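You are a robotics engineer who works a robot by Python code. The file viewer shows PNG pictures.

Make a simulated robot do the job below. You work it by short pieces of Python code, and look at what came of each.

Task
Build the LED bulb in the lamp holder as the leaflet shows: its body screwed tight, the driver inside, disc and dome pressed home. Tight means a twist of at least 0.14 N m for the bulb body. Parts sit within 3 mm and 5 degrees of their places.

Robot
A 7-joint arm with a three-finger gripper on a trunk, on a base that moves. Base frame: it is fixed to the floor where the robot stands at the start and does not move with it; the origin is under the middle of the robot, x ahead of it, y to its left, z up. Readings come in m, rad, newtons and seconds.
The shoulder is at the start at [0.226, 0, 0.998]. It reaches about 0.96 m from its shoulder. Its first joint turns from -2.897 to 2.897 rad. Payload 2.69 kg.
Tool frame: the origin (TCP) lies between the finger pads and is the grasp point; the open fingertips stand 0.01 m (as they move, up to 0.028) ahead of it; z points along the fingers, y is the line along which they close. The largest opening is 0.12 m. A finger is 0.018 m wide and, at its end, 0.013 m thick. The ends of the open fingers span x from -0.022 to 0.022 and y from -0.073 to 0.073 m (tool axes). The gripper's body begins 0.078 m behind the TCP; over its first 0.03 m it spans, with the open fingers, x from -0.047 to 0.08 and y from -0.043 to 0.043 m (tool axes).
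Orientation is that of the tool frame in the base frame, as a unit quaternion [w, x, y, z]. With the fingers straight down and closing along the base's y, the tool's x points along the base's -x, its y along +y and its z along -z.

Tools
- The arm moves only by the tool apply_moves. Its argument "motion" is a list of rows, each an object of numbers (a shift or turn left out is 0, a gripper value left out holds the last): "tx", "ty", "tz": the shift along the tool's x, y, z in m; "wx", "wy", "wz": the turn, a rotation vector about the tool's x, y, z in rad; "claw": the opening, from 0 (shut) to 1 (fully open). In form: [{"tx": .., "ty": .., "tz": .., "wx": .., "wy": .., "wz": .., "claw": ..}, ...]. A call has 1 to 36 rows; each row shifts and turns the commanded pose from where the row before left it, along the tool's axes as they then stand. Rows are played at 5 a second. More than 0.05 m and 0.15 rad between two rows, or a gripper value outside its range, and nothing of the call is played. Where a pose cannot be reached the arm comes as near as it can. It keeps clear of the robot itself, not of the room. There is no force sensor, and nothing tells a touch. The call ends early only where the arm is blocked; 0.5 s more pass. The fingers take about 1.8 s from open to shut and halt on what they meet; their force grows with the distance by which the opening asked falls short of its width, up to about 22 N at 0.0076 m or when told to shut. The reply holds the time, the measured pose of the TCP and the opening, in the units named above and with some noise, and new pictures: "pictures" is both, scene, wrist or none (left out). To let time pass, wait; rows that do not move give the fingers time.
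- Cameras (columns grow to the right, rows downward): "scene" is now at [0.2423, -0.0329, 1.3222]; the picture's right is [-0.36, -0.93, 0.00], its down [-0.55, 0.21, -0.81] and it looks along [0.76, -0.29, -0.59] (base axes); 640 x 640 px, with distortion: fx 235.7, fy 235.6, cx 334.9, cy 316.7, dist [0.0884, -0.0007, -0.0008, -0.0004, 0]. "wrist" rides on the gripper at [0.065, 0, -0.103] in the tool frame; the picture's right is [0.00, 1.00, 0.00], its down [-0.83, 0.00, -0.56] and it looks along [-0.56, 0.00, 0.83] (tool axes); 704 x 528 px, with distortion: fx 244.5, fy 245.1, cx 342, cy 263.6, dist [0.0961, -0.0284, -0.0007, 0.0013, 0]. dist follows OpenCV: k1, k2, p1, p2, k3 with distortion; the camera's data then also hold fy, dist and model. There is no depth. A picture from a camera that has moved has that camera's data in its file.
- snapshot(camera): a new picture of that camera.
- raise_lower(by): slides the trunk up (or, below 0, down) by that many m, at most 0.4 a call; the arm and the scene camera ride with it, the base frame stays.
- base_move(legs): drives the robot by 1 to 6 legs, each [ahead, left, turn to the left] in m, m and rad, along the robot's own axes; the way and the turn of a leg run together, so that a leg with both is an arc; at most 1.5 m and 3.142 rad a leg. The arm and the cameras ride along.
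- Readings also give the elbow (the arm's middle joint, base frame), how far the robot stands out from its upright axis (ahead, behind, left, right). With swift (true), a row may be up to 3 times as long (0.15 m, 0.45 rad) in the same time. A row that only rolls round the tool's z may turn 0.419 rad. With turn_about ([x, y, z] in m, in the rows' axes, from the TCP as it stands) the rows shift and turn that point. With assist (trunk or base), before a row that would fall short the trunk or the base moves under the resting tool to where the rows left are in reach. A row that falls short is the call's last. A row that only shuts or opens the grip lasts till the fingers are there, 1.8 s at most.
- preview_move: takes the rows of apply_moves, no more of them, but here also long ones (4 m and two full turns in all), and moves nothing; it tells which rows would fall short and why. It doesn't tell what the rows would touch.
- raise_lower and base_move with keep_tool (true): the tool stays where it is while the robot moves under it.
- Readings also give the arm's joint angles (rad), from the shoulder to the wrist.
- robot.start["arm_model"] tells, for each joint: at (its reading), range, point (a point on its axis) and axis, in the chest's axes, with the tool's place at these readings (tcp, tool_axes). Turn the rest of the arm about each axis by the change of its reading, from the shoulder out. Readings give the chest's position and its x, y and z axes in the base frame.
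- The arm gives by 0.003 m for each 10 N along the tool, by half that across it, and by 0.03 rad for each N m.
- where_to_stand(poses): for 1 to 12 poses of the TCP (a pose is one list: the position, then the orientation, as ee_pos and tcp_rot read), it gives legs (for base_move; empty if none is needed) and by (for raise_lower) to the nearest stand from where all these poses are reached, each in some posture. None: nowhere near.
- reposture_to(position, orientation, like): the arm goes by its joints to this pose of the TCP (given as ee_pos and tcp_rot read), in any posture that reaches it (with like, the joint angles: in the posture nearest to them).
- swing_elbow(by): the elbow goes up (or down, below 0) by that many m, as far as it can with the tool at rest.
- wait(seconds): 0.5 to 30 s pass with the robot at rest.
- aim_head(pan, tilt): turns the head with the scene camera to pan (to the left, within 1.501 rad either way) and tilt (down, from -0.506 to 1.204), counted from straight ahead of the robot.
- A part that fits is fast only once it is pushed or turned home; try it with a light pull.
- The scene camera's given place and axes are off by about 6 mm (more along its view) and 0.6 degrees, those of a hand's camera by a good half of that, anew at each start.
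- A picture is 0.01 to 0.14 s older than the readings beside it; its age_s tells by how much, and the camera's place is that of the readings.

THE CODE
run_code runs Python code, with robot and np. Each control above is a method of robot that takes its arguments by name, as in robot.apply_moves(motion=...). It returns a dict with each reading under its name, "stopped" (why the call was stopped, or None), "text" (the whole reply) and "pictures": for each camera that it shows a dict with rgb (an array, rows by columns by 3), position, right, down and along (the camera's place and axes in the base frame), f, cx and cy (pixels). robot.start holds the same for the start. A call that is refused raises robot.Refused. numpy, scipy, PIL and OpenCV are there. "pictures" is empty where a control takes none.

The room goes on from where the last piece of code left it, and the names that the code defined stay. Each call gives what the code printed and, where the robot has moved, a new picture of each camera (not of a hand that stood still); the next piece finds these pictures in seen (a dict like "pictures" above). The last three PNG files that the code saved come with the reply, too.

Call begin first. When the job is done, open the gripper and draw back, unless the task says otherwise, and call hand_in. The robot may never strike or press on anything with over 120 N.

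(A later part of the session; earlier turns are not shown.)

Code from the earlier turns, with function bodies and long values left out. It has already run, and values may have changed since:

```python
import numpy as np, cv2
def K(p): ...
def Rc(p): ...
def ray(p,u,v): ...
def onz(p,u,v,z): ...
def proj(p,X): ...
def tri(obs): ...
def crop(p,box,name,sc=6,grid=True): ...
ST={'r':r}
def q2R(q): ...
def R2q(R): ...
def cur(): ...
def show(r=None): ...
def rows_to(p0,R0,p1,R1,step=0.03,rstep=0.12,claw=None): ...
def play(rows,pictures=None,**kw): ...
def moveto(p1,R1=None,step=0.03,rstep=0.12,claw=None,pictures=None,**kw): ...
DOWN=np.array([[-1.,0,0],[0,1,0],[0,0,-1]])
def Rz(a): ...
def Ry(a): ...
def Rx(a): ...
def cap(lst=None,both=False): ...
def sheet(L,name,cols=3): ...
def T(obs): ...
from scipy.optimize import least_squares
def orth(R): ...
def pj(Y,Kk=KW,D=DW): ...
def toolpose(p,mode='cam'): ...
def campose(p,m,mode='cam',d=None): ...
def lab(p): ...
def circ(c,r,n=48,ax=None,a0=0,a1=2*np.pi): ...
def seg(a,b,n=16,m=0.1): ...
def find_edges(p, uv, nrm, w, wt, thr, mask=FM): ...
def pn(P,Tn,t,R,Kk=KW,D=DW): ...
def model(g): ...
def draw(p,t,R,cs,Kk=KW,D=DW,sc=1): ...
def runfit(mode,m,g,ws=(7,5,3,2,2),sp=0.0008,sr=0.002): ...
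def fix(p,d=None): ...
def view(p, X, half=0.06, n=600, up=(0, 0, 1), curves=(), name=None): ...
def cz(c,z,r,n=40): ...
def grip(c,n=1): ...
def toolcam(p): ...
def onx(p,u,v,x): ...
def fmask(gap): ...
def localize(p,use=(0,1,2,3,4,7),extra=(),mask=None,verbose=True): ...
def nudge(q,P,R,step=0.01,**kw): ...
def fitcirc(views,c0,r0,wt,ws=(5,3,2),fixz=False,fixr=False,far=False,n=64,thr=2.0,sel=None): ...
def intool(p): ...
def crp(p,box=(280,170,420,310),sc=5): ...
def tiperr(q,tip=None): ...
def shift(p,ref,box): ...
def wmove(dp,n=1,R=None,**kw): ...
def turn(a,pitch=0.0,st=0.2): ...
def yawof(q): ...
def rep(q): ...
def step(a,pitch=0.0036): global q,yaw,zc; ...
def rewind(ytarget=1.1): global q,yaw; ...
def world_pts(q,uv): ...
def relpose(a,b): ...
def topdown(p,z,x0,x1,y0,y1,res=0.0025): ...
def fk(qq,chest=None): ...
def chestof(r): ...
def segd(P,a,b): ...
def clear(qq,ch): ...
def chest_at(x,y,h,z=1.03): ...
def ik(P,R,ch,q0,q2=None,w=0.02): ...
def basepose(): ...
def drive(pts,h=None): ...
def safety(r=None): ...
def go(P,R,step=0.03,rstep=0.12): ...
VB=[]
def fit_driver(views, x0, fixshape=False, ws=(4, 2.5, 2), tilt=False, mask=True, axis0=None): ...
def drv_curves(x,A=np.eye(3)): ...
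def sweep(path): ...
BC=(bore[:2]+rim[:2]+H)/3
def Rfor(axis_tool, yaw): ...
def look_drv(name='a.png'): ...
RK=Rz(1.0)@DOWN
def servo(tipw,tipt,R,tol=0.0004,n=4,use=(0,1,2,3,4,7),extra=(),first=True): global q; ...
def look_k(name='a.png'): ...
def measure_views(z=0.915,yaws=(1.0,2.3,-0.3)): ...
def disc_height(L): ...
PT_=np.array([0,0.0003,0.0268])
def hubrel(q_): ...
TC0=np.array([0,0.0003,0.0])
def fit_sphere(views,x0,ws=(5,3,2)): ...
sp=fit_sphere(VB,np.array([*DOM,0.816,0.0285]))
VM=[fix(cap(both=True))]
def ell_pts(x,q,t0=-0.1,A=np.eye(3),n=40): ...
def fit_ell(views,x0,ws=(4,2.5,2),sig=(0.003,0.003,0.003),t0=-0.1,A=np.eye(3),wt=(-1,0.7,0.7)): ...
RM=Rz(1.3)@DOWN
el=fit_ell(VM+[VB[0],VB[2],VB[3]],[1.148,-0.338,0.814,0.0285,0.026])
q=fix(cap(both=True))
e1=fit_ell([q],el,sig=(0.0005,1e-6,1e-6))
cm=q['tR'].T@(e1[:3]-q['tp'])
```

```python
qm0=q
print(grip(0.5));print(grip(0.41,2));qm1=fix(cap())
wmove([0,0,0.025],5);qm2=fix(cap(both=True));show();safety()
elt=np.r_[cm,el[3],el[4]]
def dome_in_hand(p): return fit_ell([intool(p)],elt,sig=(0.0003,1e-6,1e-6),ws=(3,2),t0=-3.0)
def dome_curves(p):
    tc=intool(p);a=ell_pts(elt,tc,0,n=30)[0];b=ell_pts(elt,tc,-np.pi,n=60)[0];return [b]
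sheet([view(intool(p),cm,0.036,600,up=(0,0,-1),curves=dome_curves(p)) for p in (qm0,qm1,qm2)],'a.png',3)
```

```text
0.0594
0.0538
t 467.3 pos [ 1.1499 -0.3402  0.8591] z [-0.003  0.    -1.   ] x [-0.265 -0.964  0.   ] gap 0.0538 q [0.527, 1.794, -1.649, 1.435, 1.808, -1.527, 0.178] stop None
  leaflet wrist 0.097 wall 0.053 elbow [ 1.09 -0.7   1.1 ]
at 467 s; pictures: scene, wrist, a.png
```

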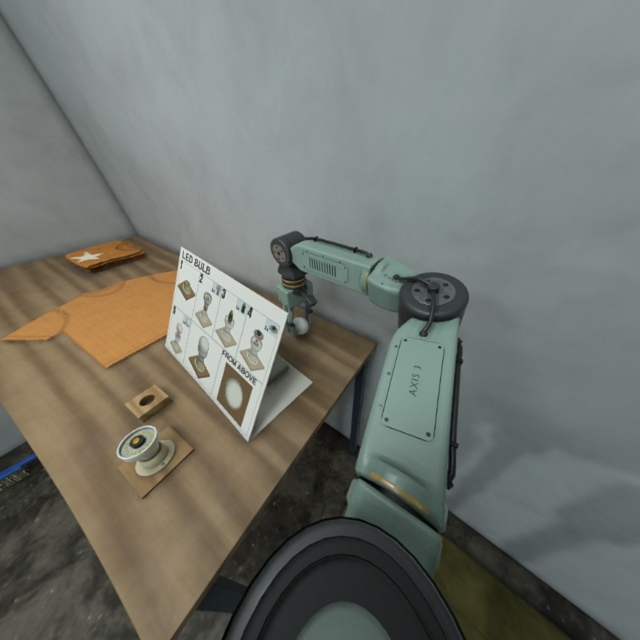

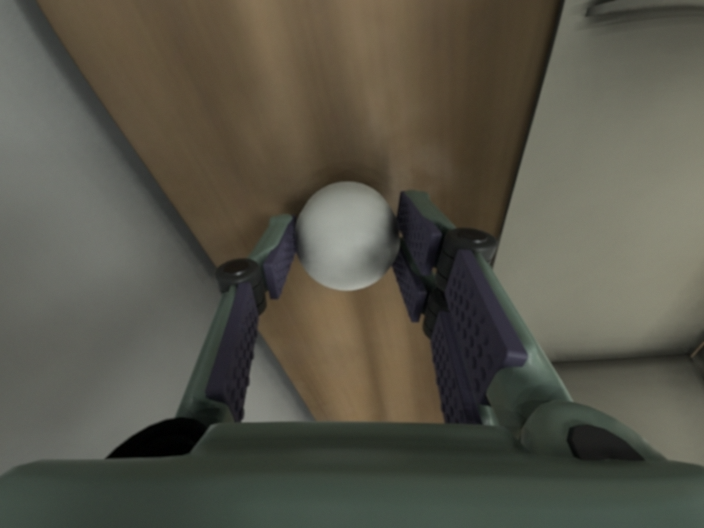

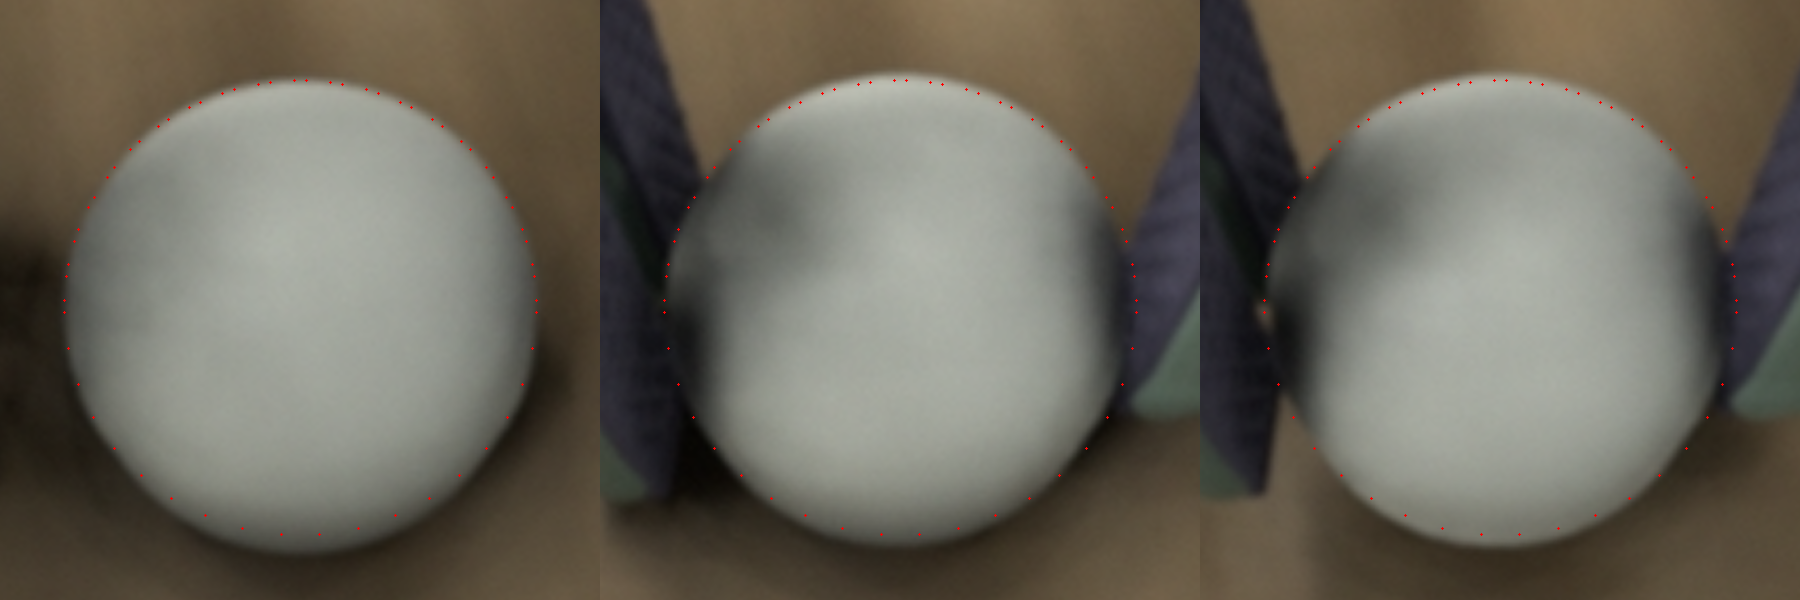

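```python
e_a=fit_ell([intool(qm0)],elt,sig=(1e-5,1e-6,1e-6),ws=(3,2),t0=0.4)
e_b=fit_ell([intool(qm2)],elt,sig=(1e-5,1e-6,1e-6),ws=(3,2),t0=0.4)
go([1.145,-0.37,0.92],RM,0.02)
go([1.10,-0.62,0.98],RM,0.025)
b_=basepose();Pr=np.r_[b_[:2],0]+Rz(b_[2])@[0.43,-0.22,1.02]
go(Pr,Rz(0.6)@DOWN,0.025)
m=sweep([basepose(),(0.42,-0.80,b_[2]),(0.42,-0.80,1.4)]);print('sweep clearance',m)
if m>0.05:
    r=drive([(0.42,-0.80)],1.4);show();safety()
    r=robot.aim_head(pan=-0.45,tilt=0.85);ST['r']=r
```

```text
ell [0.0008 0.0001 0.0178 0.0279 0.0226] 32 0.88
 ell [0.001  0.0011 0.0178 0.0279 0.0226] 29 0.88
t 468.5 pos [ 1.1426 -0.3722  0.9203] z [-0.001  0.002 -1.   ] x [-0.266 -0.964 -0.001] gap 0.0538 q [0.618, 1.88, -1.559, 1.506, 1.88, -1.6, 0.182] stop None
  leaflet wrist 0.092 wall 0.061 elbow [ 1.08 -0.73  1.13]
t 471.2 pos [ 1.1012 -0.6188  0.9792] z [-0.004  0.005 -1.   ] x [-0.268 -0.963 -0.004] gap 0.0538 q [1.356, 1.916, -1.241, 2.051, 2.033, -1.682, 0.066] stop None
  leaflet wrist 0.128 wall 0.102 elbow [ 1.   -0.96  1.16]
t 473.4 pos [ 1.0228 -0.8201  1.0202] z [ 0.002 -0.006 -1.   ] x [-0.828 -0.56   0.002] gap 0.0538 q [2.051, 1.869, -0.965, 2.248, 2.194, -1.815, 0.361] stop None
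  leaflet fing 0.275 wall 0.174 elbow [ 0.8  -1.09  1.15]
sweep clearance 0.087
base [0.425, -0.8001, 1.404] None
t 477.1 pos [ 0.7056 -0.4148  1.0209] z [ 0.005 -0.003 -1.   ] x [-0.155 -0.988  0.002] gap 0.0538 q [2.049, 1.869, -0.965, 2.248, 2.192, -1.815, 0.36] stop None
  leaflet fing 0.153 wall 0.437 elbow [ 0.75 -0.76  1.15]
at 478 s; pictures: scene, wrist
```

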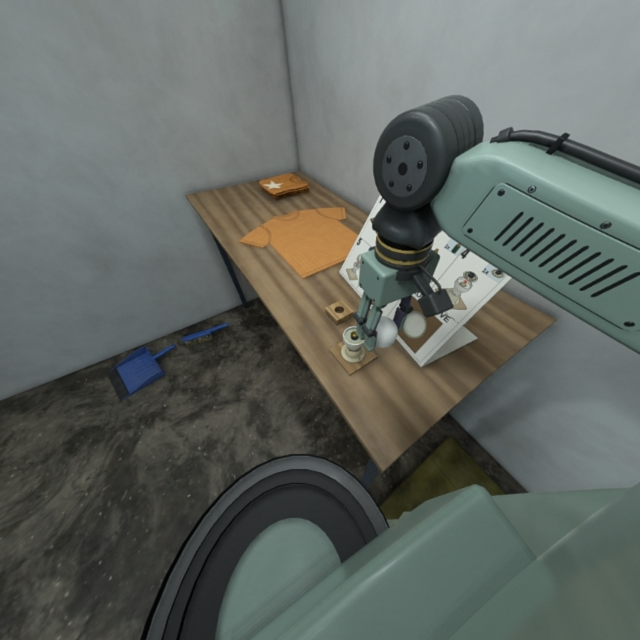

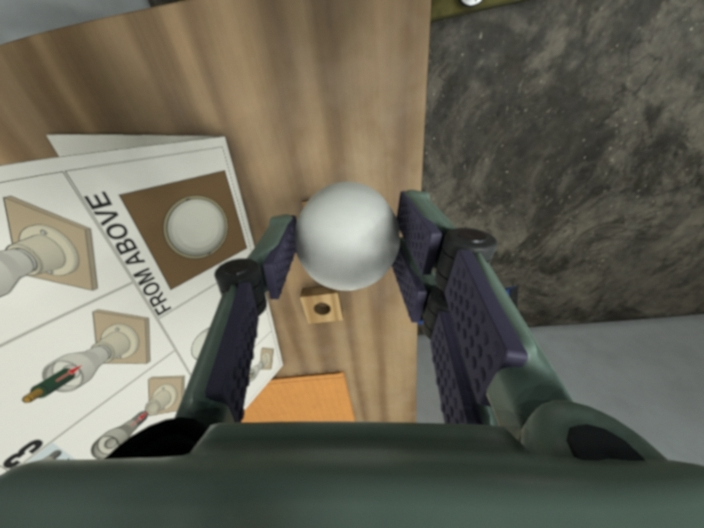

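```python
def inhand_world(p):
    t=intool(p);t['position']=DOWN@t['position']
    for k in('right','down','along'): t[k]=DOWN@t[k]
    return t
def dome_tool(p,t0=0.45):
    e=fit_ell([inhand_world(p)],np.r_[DOWN@cm,el[3],el[4]],sig=(1e-5,1e-6,1e-6),ws=(3,2),t0=t0);return DOWN@e[:3]
print(dome_tool(qm0).round(4),dome_tool(qm1).round(4),dome_tool(qm2).round(4))
MA=qm0['tR'].T@np.array([0,0,1.]);RMI=Rfor(MA,1.0)
go([*BC,0.96],RMI,0.02);q=localize(cap(both=True));cm2=dome_tool(q);print(cm2.round(4))
cmm=(dome_tool(qm2)+cm2)/2
MB=cmm-MA*0.0177;print(MB)
mk_dome=lambda p:cv2.circle(fmask(p['gap']),(347,236),60,1,-1)
_loc=localize
def localize(p,use=(0,1,2,3,4,7),extra=(),mask=None,verbose=True): return _loc(p,use,extra,mk_dome(p) if HOLD_DOME else mask,verbose)
HOLD_DOME=True
q=localize(cap(both=True))
servo(np.r_[BC,0.8865],MB,RMI,n=3)
def look_m(name='a.png'):
    sheet([view(q,[*BC,0.885],0.045,800,curves=[cz(BC,0.8798,0.0274),circ(q['tp']+q['tR']@MB,0.024,30)[0]]),view(q['scene'],[*BC,0.885],0.05,800)],name,2)
look_m()
```

```text
ell [ 0.0002  0.0002 -0.0178  0.0279  0.0226] 43 0.4
 ell [ 0.0009  0.0006 -0.0178  0.0279  0.0226] 37 0.61
 ell [ 0.0009  0.0006 -0.0178  0.0279  0.0226] 36 0.58
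[-0.0002  0.0002  0.0178] [-0.0009  0.0006  0.0178] [-0.0009  0.0006  0.0178]
t 480.1 pos [ 0.725  -0.3281  0.9592] z [-0.003  0.001 -1.   ] x [-0.541 -0.841  0.001] gap 0.0538 q [1.82, 1.902, -1.243, 2.157, 2.03, -1.642, 0.817] stop None
  leaflet fing 0.121 wall 0.403 elbow [ 0.78 -0.68  1.15]
 loc d [ 0.5 -0.9  0.2 -0.6 -0.2 -0.2] n [0, 9, 0, 10, 27, 10] rms 0.38 tp [ 0.7254 -0.3278  0.9592] z [-0.001   0.0039 -1.    ]
 ell [ 0.001   0.0006 -0.0178  0.0279  0.0226] 36 0.59
[-0.001   0.0006  0.0178]
 ell [ 0.0009  0.0006 -0.0178  0.0279  0.0226] 36 0.58
[-0.00097787  0.00054597  0.03550168]
 loc d [ 0.5 -0.9  0.2 -0.6 -0.4 -0.3] n [0, 9, 0, 11, 27, 10] rms 0.37 tp [ 0.7254 -0.3278  0.9593] z [-0.0012  0.004  -1.    ]
 err mm [ 0.36 -0.9  -0.21] rot err [-0.0054  0.0026 -0.0011]
 err mm [ 0.12  0.47 -0.21] rot err [-0.0049  0.0022  0.0001]
 err mm [-0.62 -0.38  0.49] rot err [-0.0049  0.0008  0.0007]
at 484 s; pictures: scene, wrist, a.png
```

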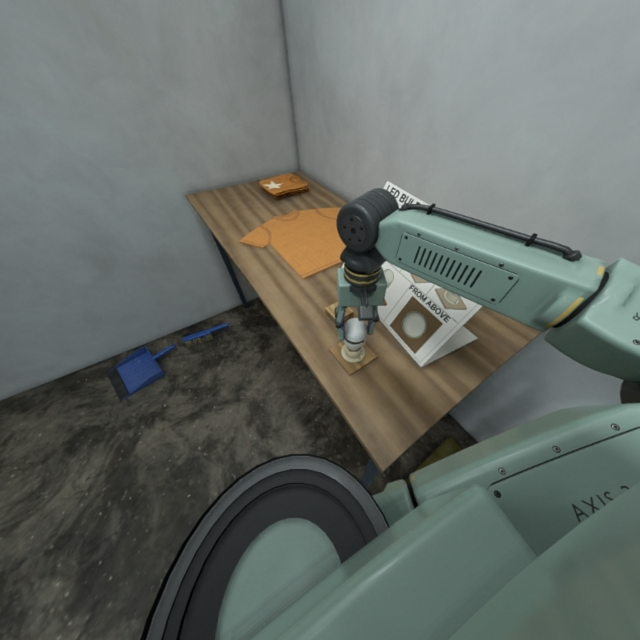

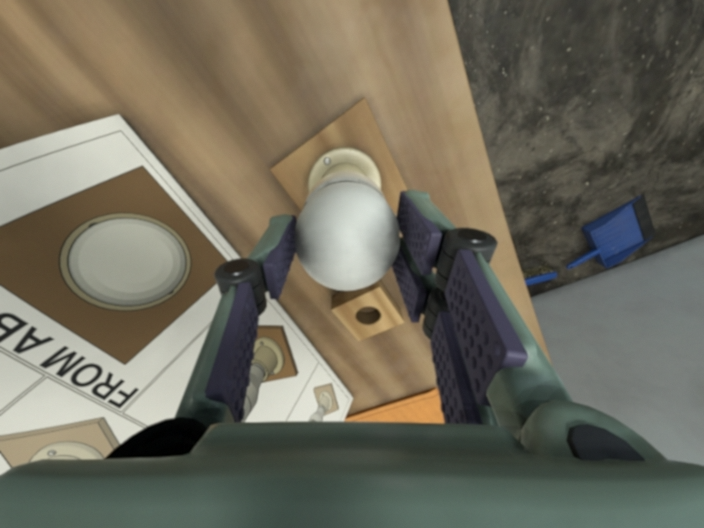

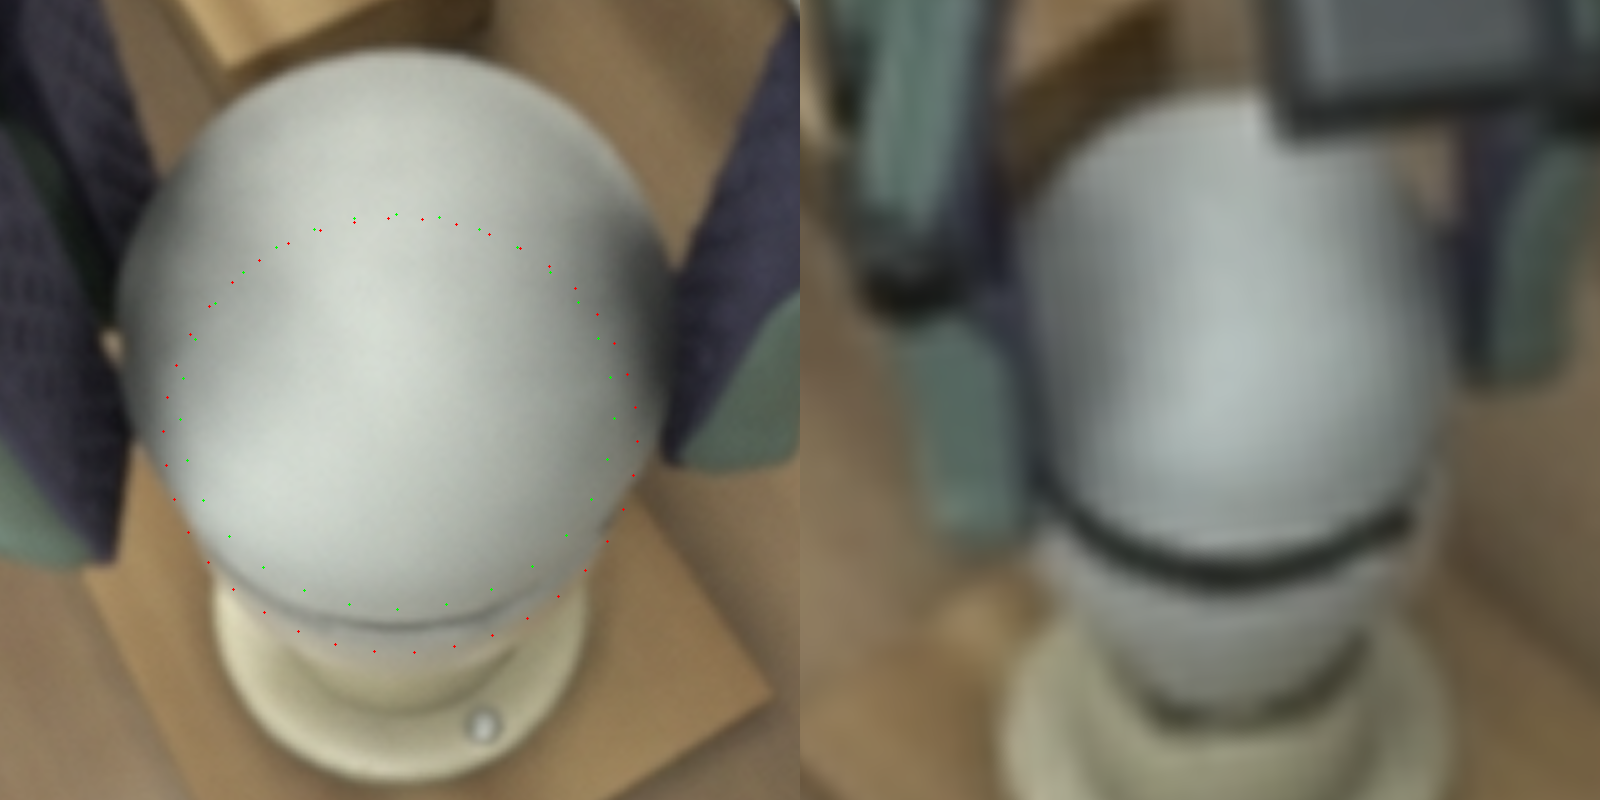

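```python
t=q['tp']+q['tR']@MB;zc=t[2];logm=[]
for k in range(12):
    t=q['tp']+q['tR']@MB;e=(BC-t[:2])*0.6
    wmove([e[0],e[1],-0.0015]);zc-=0.0015;q=localize(cap(both=True),verbose=False);t=q['tp']+q['tR']@MB;logm.append(q)
    c_=dome_tool(q)
    print('zc',round(zc,4),'tip',t.round(4),'lag',round((t[2]-zc)*1000,1),'err',((t[:2]-BC)*1000).round(2),q['gap'])
    if t[2]-zc>0.0018 or np.linalg.norm(c_-cmm)>0.0008: break
look_m()
```

```text
ell [ 0.001   0.0005 -0.0178  0.0279  0.0226] 37 0.62
zc 0.8855 tip [ 0.7247 -0.3292  0.8851] lag -0.4 err [-0.46 -0.35] 0.0538
 ell [ 0.001   0.0005 -0.0178  0.0279  0.0226] 37 0.61
zc 0.884 tip [ 0.7248 -0.3292  0.8843] lag 0.3 err [-0.45 -0.38] 0.0538
 ell [ 0.001   0.0005 -0.0178  0.0279  0.0226] 37 0.62
zc 0.8825 tip [ 0.7254 -0.329   0.8825] lag 0.0 err [ 0.19 -0.14] 0.0538
 ell [ 0.001   0.0006 -0.0178  0.0279  0.0226] 37 0.61
zc 0.881 tip [ 0.7255 -0.3291  0.8811] lag 0.1 err [ 0.3  -0.25] 0.0538
 ell [ 0.001   0.0006 -0.0178  0.0279  0.0226] 37 0.62
zc 0.8795 tip [ 0.7256 -0.3292  0.8797] lag 0.2 err [ 0.4  -0.37] 0.0538
 ell [ 0.001   0.0005 -0.0178  0.0279  0.0226] 37 0.63
zc 0.878 tip [ 0.7247 -0.3284  0.8781] lag 0.1 err [-0.52  0.37] 0.0538
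 ell [ 0.001   0.0006 -0.0178  0.0279  0.0226] 37 0.62
zc 0.8765 tip [ 0.7251 -0.3289  0.8766] lag 0.1 err [-0.11 -0.1 ] 0.0538
 ell [ 0.001   0.0006 -0.0178  0.0279  0.0226] 37 0.61
zc 0.875 tip [ 0.7258 -0.328   0.8753] lag 0.3 err [0.61 0.79] 0.0538
 ell [ 0.001   0.0006 -0.0178  0.0279  0.0226] 37 0.59
zc 0.8735 tip [ 0.7255 -0.3286  0.8748] lag 1.3 err [0.33 0.22] 0.0538
 ell [ 0.001   0.0006 -0.0178  0.0279  0.0226] 37 0.59
zc 0.872 tip [ 0.7256 -0.3286  0.8748] lag 2.8 err [0.38 0.24] 0.0538
at 492 s; pictures: scene, wrist, a.png
```

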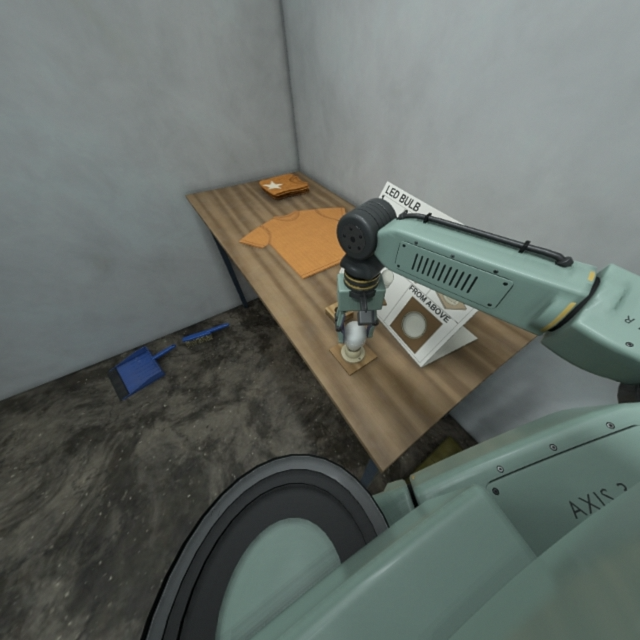

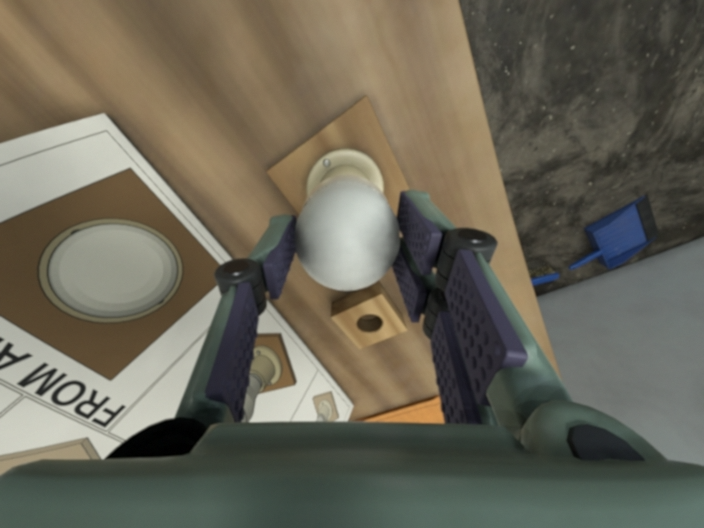

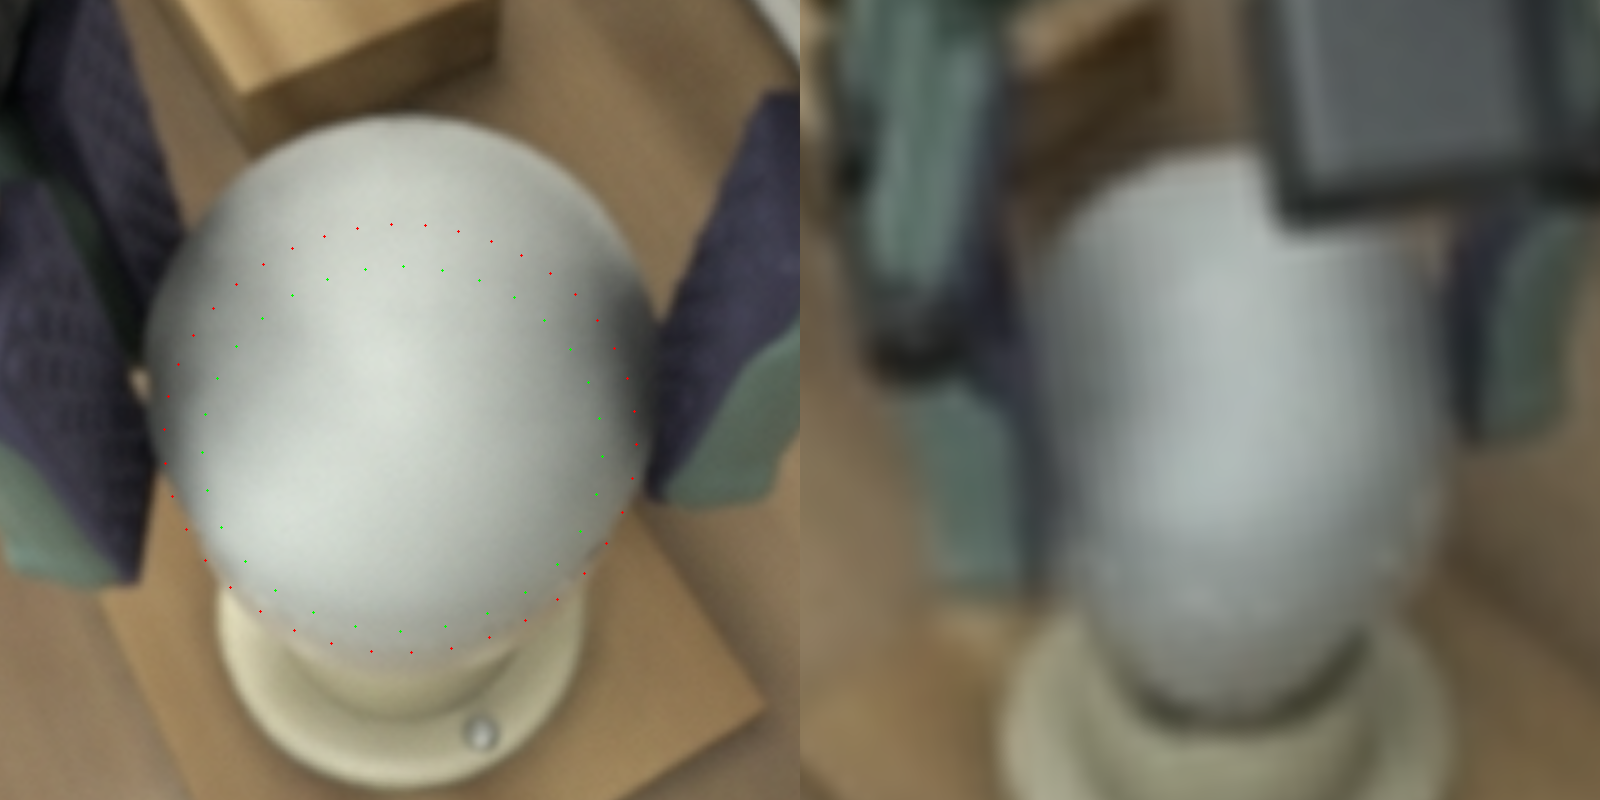

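```python
for k in range(3):
    wmove([0,0,-0.0015]);zc-=0.0015;q=localize(cap(both=True),verbose=False);t=q['tp']+q['tR']@MB;logm.append(q)
    c_=dome_tool(q)
    print('zc',round(zc,4),'tip',t.round(4),'lag',round((t[2]-zc)*1000,1),'err',((t[:2]-BC)*1000).round(2),q['gap'])
    if np.linalg.norm(c_-cmm)>0.0006: break
wmove([0,0,t[2]-zc],3);q=localize(cap(),verbose=False);print((q['tp']+q['tR']@MB).round(4))
grip(0.7);wmove([0,0,0.04],3)
M3=measure_views(0.945)
e3=fit_ell(M3,[*BC,0.8925,0.0279,0.0226],sig=(0.003,1e-6,1e-6))
sheet([view(p,[*BC,0.885],0.045,600,curves=[cz(BC,0.8798,0.0274)]) for p in M3],'a.png',3)
```

```text
ell [ 0.0011  0.0006 -0.0178  0.0279  0.0226] 37 0.61
zc 0.8705 tip [ 0.7255 -0.3285  0.8746] lag 4.1 err [0.32 0.3 ] 0.0538
 ell [ 0.0022  0.0006 -0.0178  0.0279  0.0226] 37 0.43
zc 0.869 tip [ 0.7255 -0.3287  0.8734] lag 4.4 err [0.29 0.08] 0.0538
[ 0.7256 -0.3286  0.8735]
  leaflet fing 0.148 wall 0.407 elbow [ 0.78 -0.69  1.16]
 ell [ 0.7255 -0.3285  0.8921  0.0279  0.0226] 123 0.5
at 505 s; pictures: scene, wrist, a.png
```

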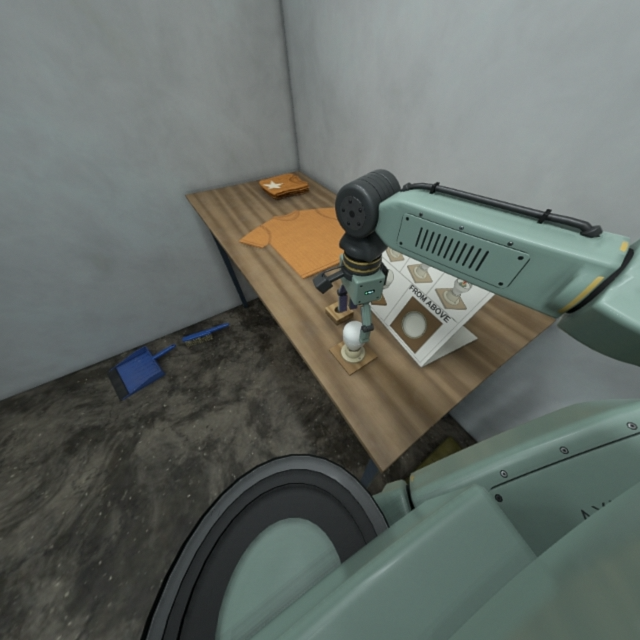

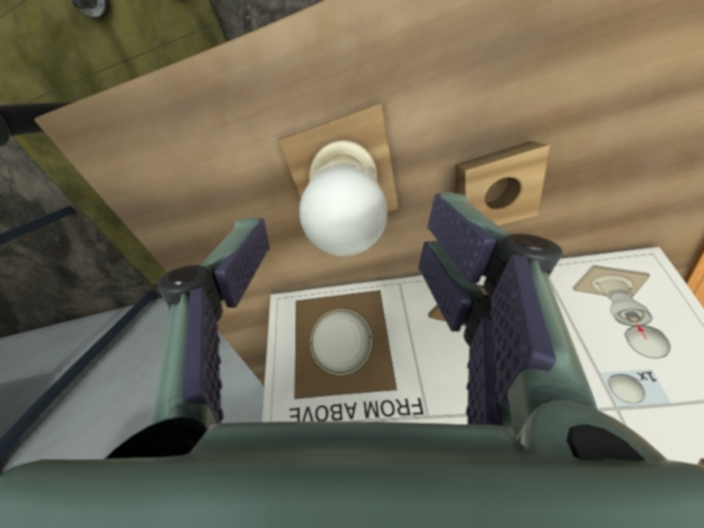

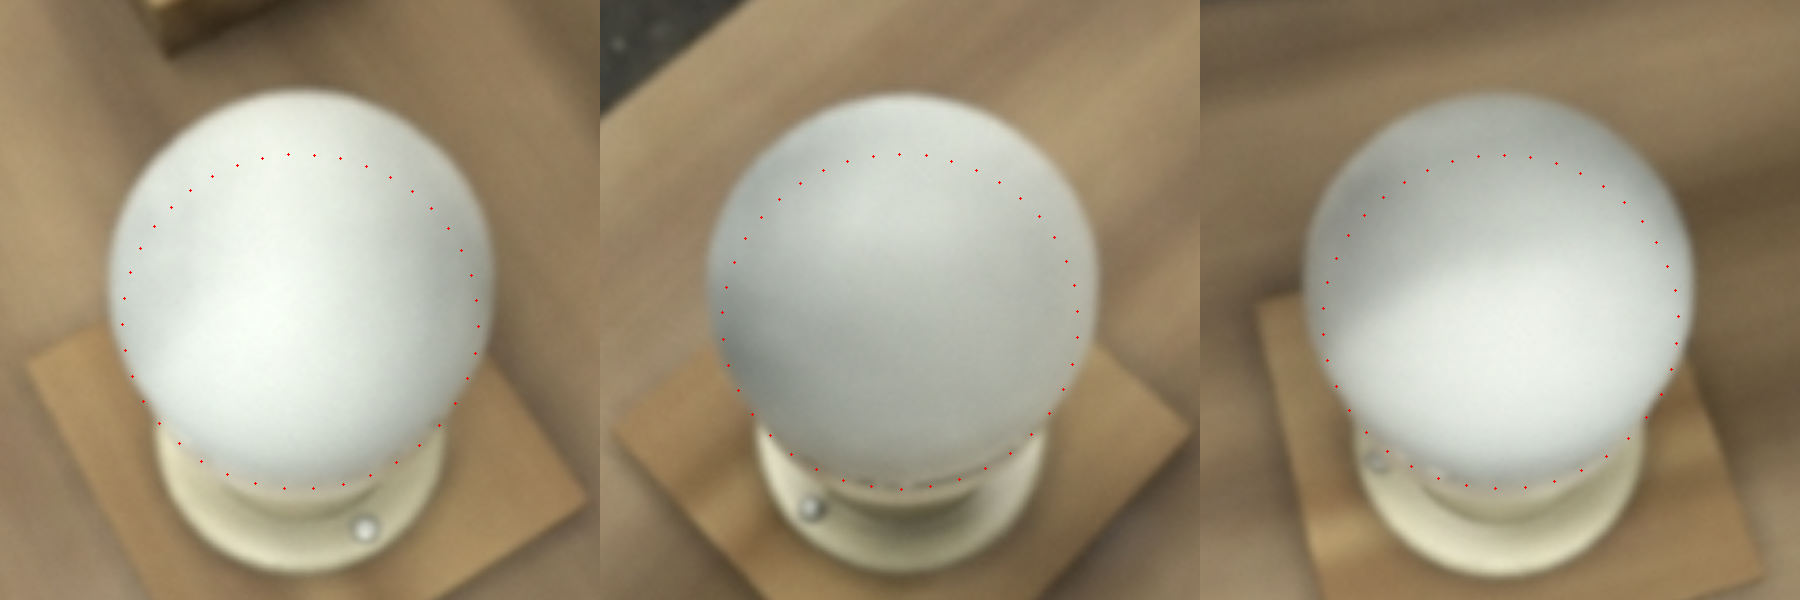

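```python
moveto([*BC,0.955],RK,rstep=0.14);print(grip(0.08,2));q=localize(cap())
servo(np.r_[BC,0.9185],PT_,RK,n=2)
t=q['tp']+q['tR']@PT_;zc=t[2]
for k in range(10):
    t=q['tp']+q['tR']@PT_;e=(BC-t[:2])*(0.6 if k<2 else 0)
    wmove([e[0],e[1],-0.0016]);zc-=0.0016;q=localize(cap(both=True),verbose=False);t=q['tp']+q['tR']@PT_
    print('zc',round(zc,4),'tip',t.round(4),'lag mm',round((t[2]-zc)*1000,1),'err',((t[:2]-BC)*1000).round(2),q['gap'])
    if t[2]-zc>0.0100 or ST['r']['stopped']: break
qp=q
wmove([0,0,0.022],5);grip(0.7)
M4=measure_views(0.945)
e4=fit_ell(M4,[*BC,0.8925,0.0279,0.0226],sig=(0.003,1e-6,1e-6))
```

```text
0.0102
 loc d [-0.5 -0.2 -0.  -0.2  0.2 -0.6] n [0, 9, 0, 12, 26, 15] rms 0.41 tp [ 0.7248 -0.3273  0.9553] z [ 3.e-04 -9.e-04 -1.e+00]
 err mm [ 0.47 -0.57 -0.4 ] rot err [-0.0001 -0.     -0.0004]
 err mm [-0.49  0.18  0.56] rot err [ 0.0002 -0.0015 -0.0004]
zc 0.9175 tip [ 0.7252 -0.3278  0.917 ] lag mm -0.4 err [0.02 1.04] 0.0102
zc 0.9159 tip [ 0.7252 -0.3297  0.9155] lag mm -0.3 err [ 0.04 -0.91] 0.0102
zc 0.9143 tip [ 0.7251 -0.3297  0.9147] lag mm 0.5 err [-0.07 -0.86] 0.0102
zc 0.9127 tip [ 0.7251 -0.3296  0.9147] lag mm 2.0 err [-0.1  -0.82] 0.0102
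zc 0.9111 tip [ 0.7251 -0.3296  0.9144] lag mm 3.4 err [-0.12 -0.79] 0.0092
zc 0.9095 tip [ 0.725  -0.3296  0.9144] lag mm 4.9 err [-0.15 -0.82] 0.0092
zc 0.9079 tip [ 0.7251 -0.3294  0.9143] lag mm 6.5 err [-0.07 -0.64] 0.0092
zc 0.9063 tip [ 0.7252 -0.3296  0.9145] lag mm 8.2 err [-0.03 -0.84] 0.0092
zc 0.9047 tip [ 0.7252 -0.3296  0.9144] lag mm 9.8 err [ 0.02 -0.77] 0.0092
zc 0.9031 tip [ 0.7252 -0.3296  0.9144] lag mm 11.3 err [ 0.05 -0.8 ] 0.0092
  leaflet fing 0.148 wall 0.402 elbow [ 0.78 -0.68  1.15]
 ell [ 0.7255 -0.3286  0.8924  0.0279  0.0226] 123 0.39
at 529 s; pictures: scene, wrist
```

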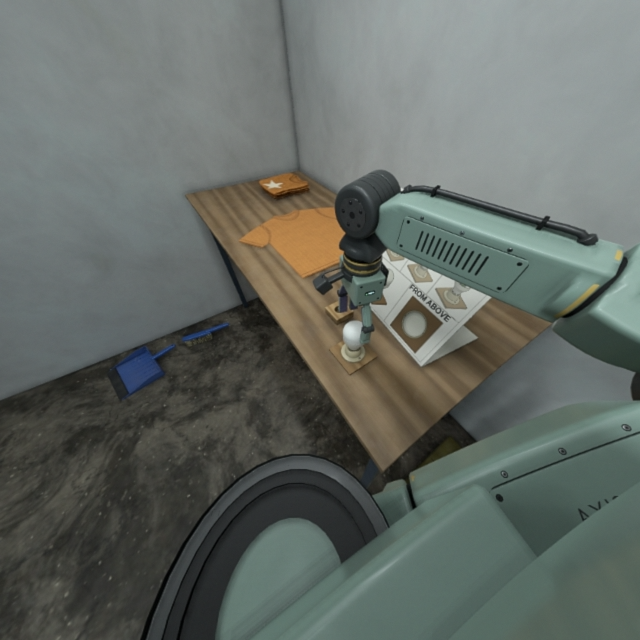

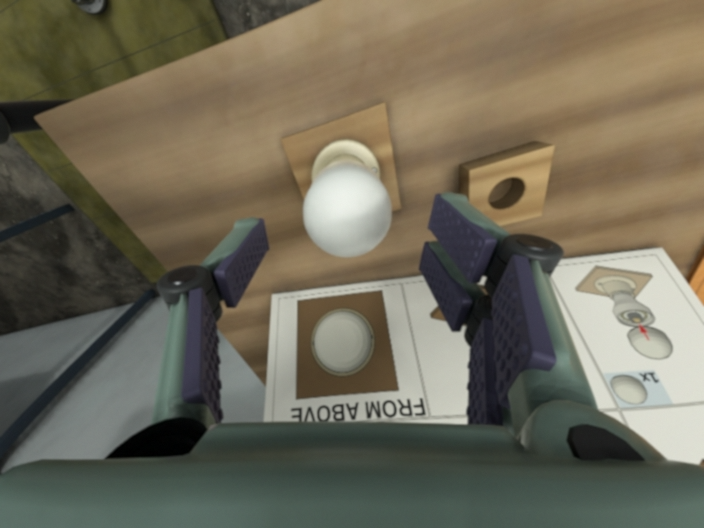

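```python
moveto([*BC,0.945],RK,rstep=0.14);q=localize(cap())
servo(np.r_[BC,0.911],TC0,RK,n=2)
grip(0.51);q0=localize(cap(),verbose=False)
print(grip(0.432,3));qa=localize(cap(),verbose=False);relpose(q0,qa);c0=dome_tool(qa)
for k in range(4):
    wmove([0,0,0.0006]);qb=localize(cap(),verbose=False)
    print('cmd +',round(0.6*(k+1),1),'gap',qb['gap']);d=relpose(qa,qb);dome_tool(qb)
    if 0.0006*(k+1)-d[2]>0.0016: break
grip(0.52,2);qc_=localize(cap(),verbose=False);print('release');relpose(qb,qc_);dome_tool(qc_)
```

```text
loc d [-0.1 -1.   0.3 -0.4  0.2  0.4] n [0, 9, 0, 10, 26, 8] rms 0.44 tp [ 0.7258 -0.3281  0.9459] z [ 5.2e-03  7.0e-04 -1.0e+00]
 err mm [-0.83  0.04 -0.2 ] rot err [0.006  0.0014 0.0002]
 err mm [-0.02 -0.36 -0.16] rot err [0.0055 0.0019 0.0007]
0.0542
 rel mm [ 0.18 -0.12  0.12] mrad [-0.35 -0.46  0.65] n 297 med 0.45
 ell [ 0.0003  0.0006 -0.0178  0.0279  0.0226] 37 0.52
cmd + 0.6 gap 0.055
 rel mm [-0.04  0.09  0.05] mrad [-1.09  0.67 -0.27] n 300 med 0.25
 ell [ 0.0003  0.0005 -0.0178  0.0279  0.0226] 37 0.48
cmd + 1.2 gap 0.0541
 rel mm [0.04 0.05 0.07] mrad [-0.92  1.03 -0.21] n 300 med 0.21
 ell [ 0.0002  0.0005 -0.0178  0.0279  0.0226] 37 0.49
cmd + 1.8 gap 0.0541
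 rel mm [0.19 0.16 0.82] mrad [-0.95  1.17 -0.7 ] n 300 med 0.28
 ell [-0.0005  0.0006 -0.0178  0.0279  0.0226] 37 0.57
cmd + 2.4 gap 0.0541
 rel mm [0.25 0.16 0.97] mrad [-0.75  1.09 -0.78] n 300 med 0.25
 ell [-0.0006  0.0007 -0.0178  0.0279  0.0226] 37 0.6
release
 rel mm [-0.15  0.31  1.65] mrad [ 0.04 -0.01  0.05] n 287 med 0.41
 ell [-0.0021  0.0006 -0.0178  0.0279  0.0226] 33 0.61
at 542 s; pictures: scene, wrist
```

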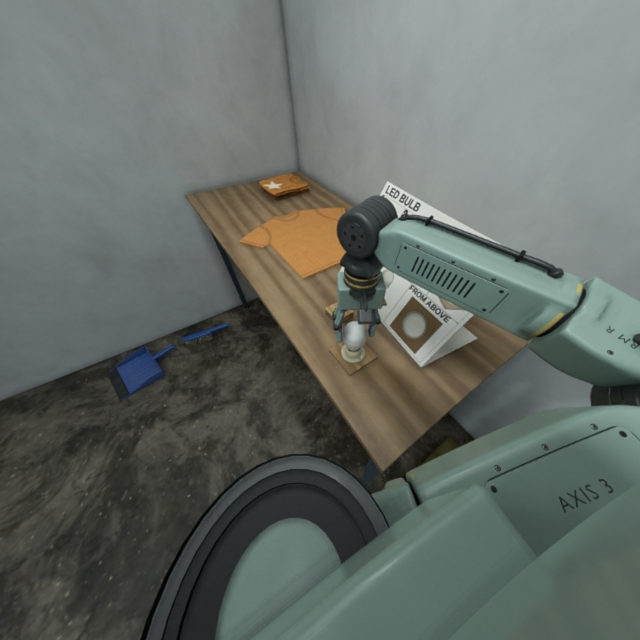

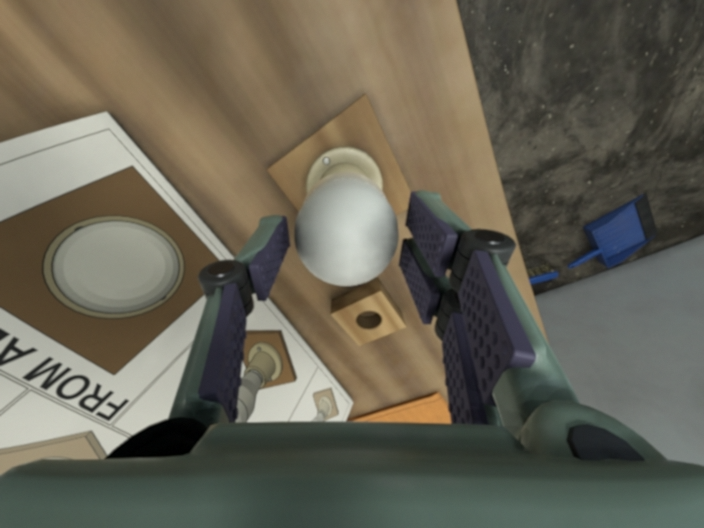

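```python
grip(0.8);wmove([0,0,0.055],4)
M5=[localize(cap(),verbose=False)]
HOLD_DOME=False
go([0.71,-0.37,0.98],Rz(1.3)@Ry(-0.2)@DOWN,0.02)
try:
    go([0.715,-0.385,0.935],Rz(1.3)@Ry(-0.5)@DOWN,0.02)
except Exception as ex: print(ex)
qs=localize(cap(both=True));M5.append(qs)
e5=fit_ell(M5,[*BC,0.8925,0.0279,0.0226],sig=(0.003,1e-6,1e-6))
sheet([view(qs,[*BC,0.865],0.075,800),view(qs['scene'],[*BC,0.865],0.075,800)],'a.png',2)
```

```text
t 546.3 pos [ 0.7103 -0.3698  0.9802] z [ 0.056  0.193 -0.98 ] x [-0.262 -0.944 -0.201] gap 0.0952 q [1.981, 1.688, -1.004, 2.356, 1.957, -1.703, 0.571] stop None
  leaflet fing 0.136 wall 0.411 elbow [ 0.77 -0.75  1.09]
would fall short: row 3 (row 3: joint 4 at its end (1 is at the shoulder); short by 0.007 m and 0.035 rad; the last pose is in reach with the trunk moved by -0.05 m; with assist the robot looks for a place from which the rows are in reach)
 loc d [ 1.2  0.  -0.2  0.1 -0.8 -0. ] n [0, 7, 0, 8, 32, 8] rms 0.38 tp [ 0.7098 -0.3691  0.9802] z [ 0.0564  0.1909 -0.98  ]
 ell [ 0.7255 -0.3286  0.8923  0.0279  0.0226] 83 0.52
at 547 s; pictures: scene, wrist, a.png
```

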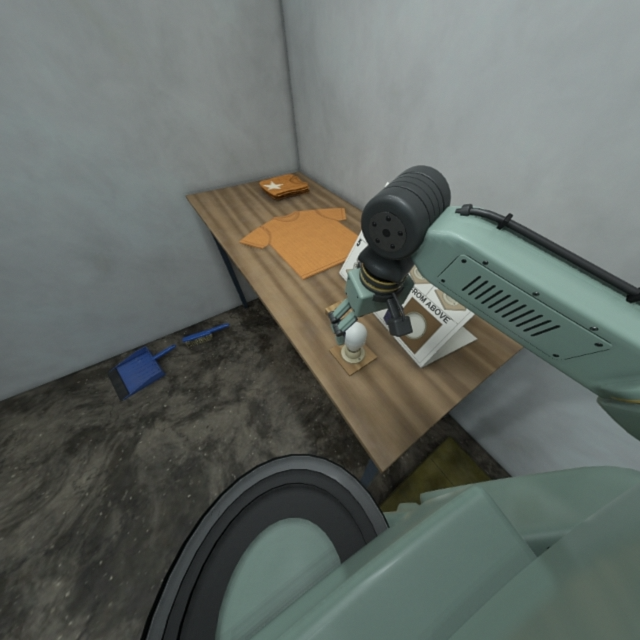

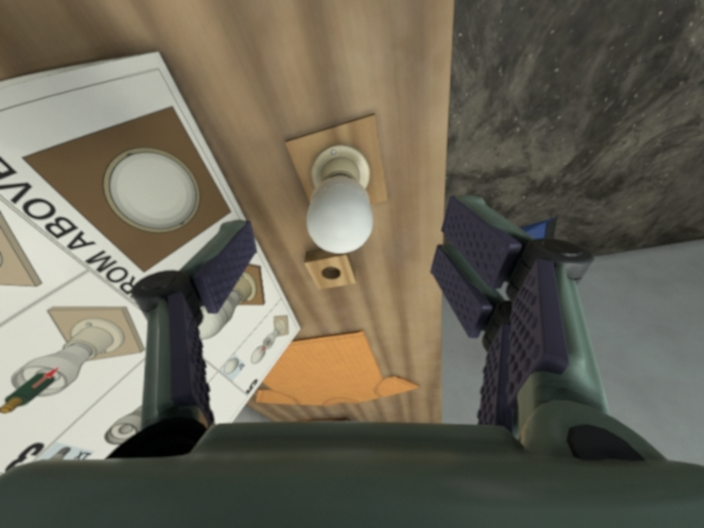

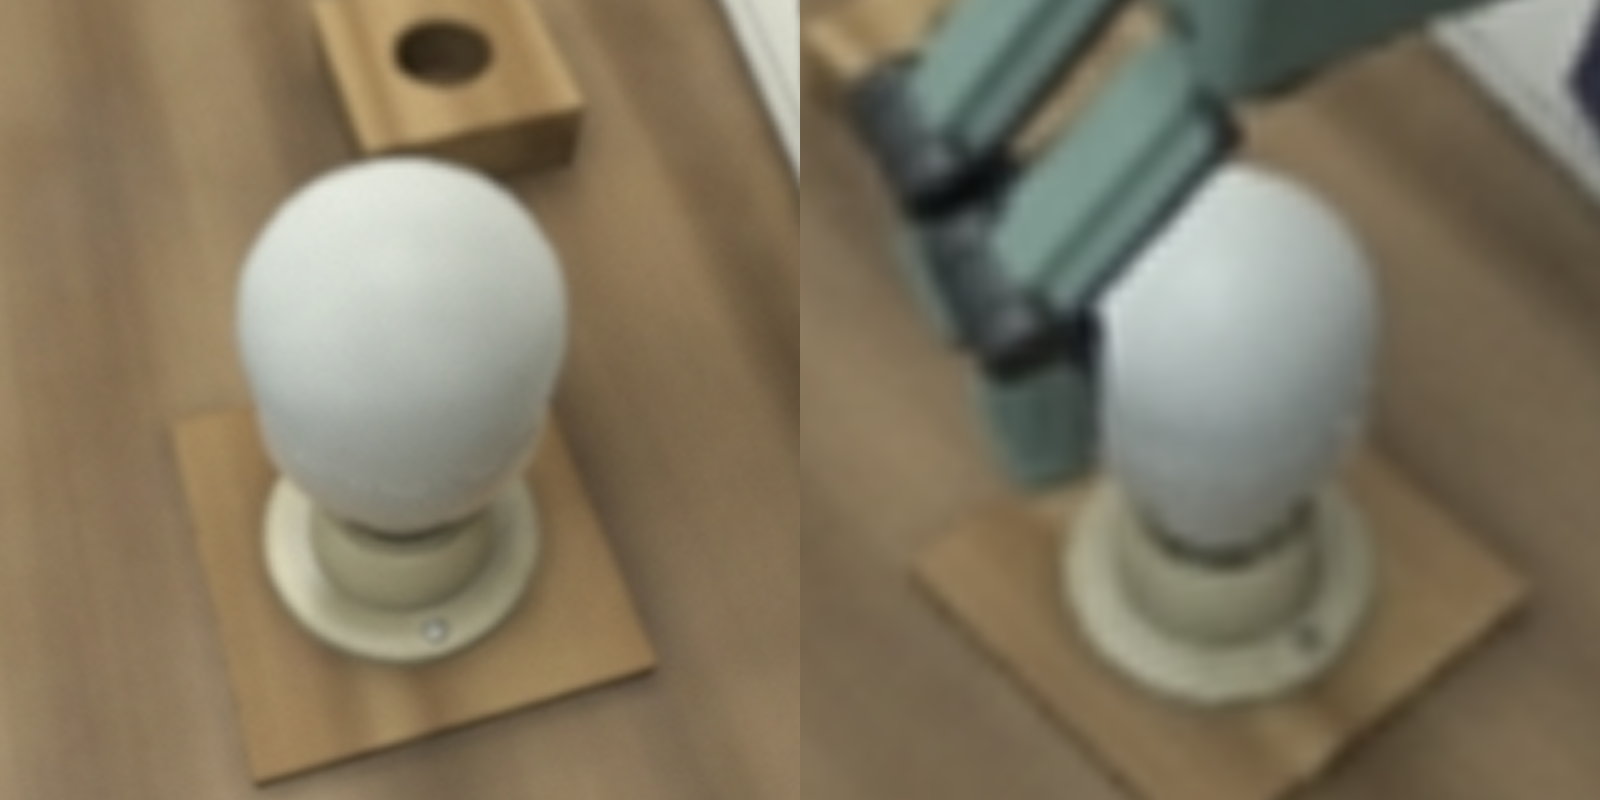

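```python
go([0.72,-0.42,1.03],Rz(1.3)@DOWN,0.02)
go([0.80,-0.62,1.04],Rz(1.3)@DOWN,0.025)
grip(1.0);robot.wait(seconds=1.0);pf=fix(cap(both=True));show()
sheet([view(pf,[*BC,0.865],0.08,700),view(pf['scene'],[*BC,0.865],0.08,700)],'a.png',2)
```

```text
t 547.9 pos [ 0.7207 -0.4209  1.0314] z [-0.006  0.005 -1.   ] x [-0.262 -0.965 -0.003] gap 0.0952 q [2.075, 1.887, -0.969, 2.197, 2.204, -1.822, 0.407] stop None
  leaflet fing 0.144 wall 0.442 elbow [ 0.74 -0.76  1.16]
Traceback (most recent call last):
  File "code91", line 3, in <module>
    go([0.80,-0.62,1.04],Rz(1.3)@DOWN,0.025)
    ~~^^^^^^^^^^^^^^^^^^^^^^^^^^^^^^^^^^^^^^
  File "code55", line 10, in go
    if 'every row' not in t: raise Exception(t)
                             ^^^^^^^^^^^^^^^^^^
Exception: would fall short: row 2, 3, 4, 5, 6, 7, 8, 9 (row 2: the arm would meet the robot's body; short by 0.009 m and 0.0 rad; another posture of the arm reaches the last pose; with assist the robot looks for a place from which the rows are in reach)
at 548 s; pictures: scene, wrist
```

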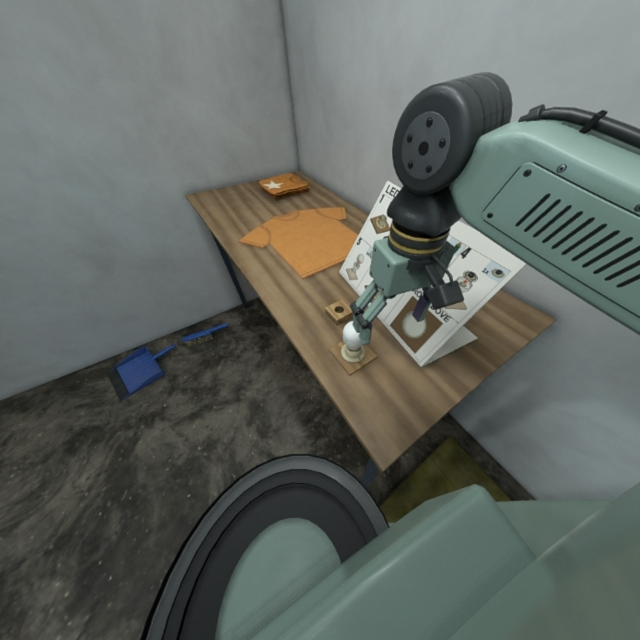

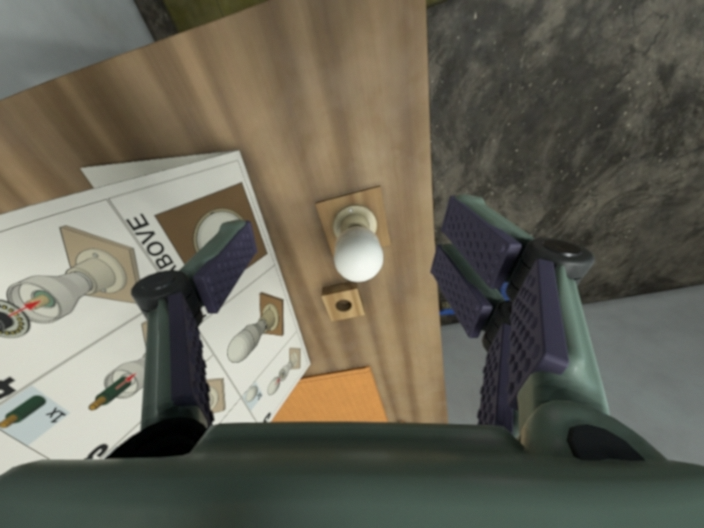

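```python
go([0.50,-0.25,1.05],Rz(1.0)@DOWN,0.025)
grip(1.0);robot.wait(seconds=1.0);pf=fix(cap(both=True));show()
sheet([view(pf,[*BC,0.865],0.08,700),view(pf['scene'],[*BC,0.865],0.08,700)],'a.png',2)
```

```text
t 550.7 pos [ 0.5021 -0.2481  1.0473] z [ 0.009 -0.009 -1.   ] x [-0.544 -0.839  0.002] gap 0.0952 q [1.192, 2.035, -1.049, 2.091, 2.239, -1.747, 1.494] stop None
  leaflet upper 0.203 wall 0.425 elbow [ 0.76 -0.48  1.2 ]
t 552.9 pos [ 0.5024 -0.248   1.0475] z [ 0.002 -0.004 -1.   ] x [-0.546 -0.837  0.002] gap 0.1197 q [1.197, 2.03, -1.045, 2.093, 2.239, -1.744, 1.492] stop None
at 553 s; pictures: scene, wrist, a.png
```

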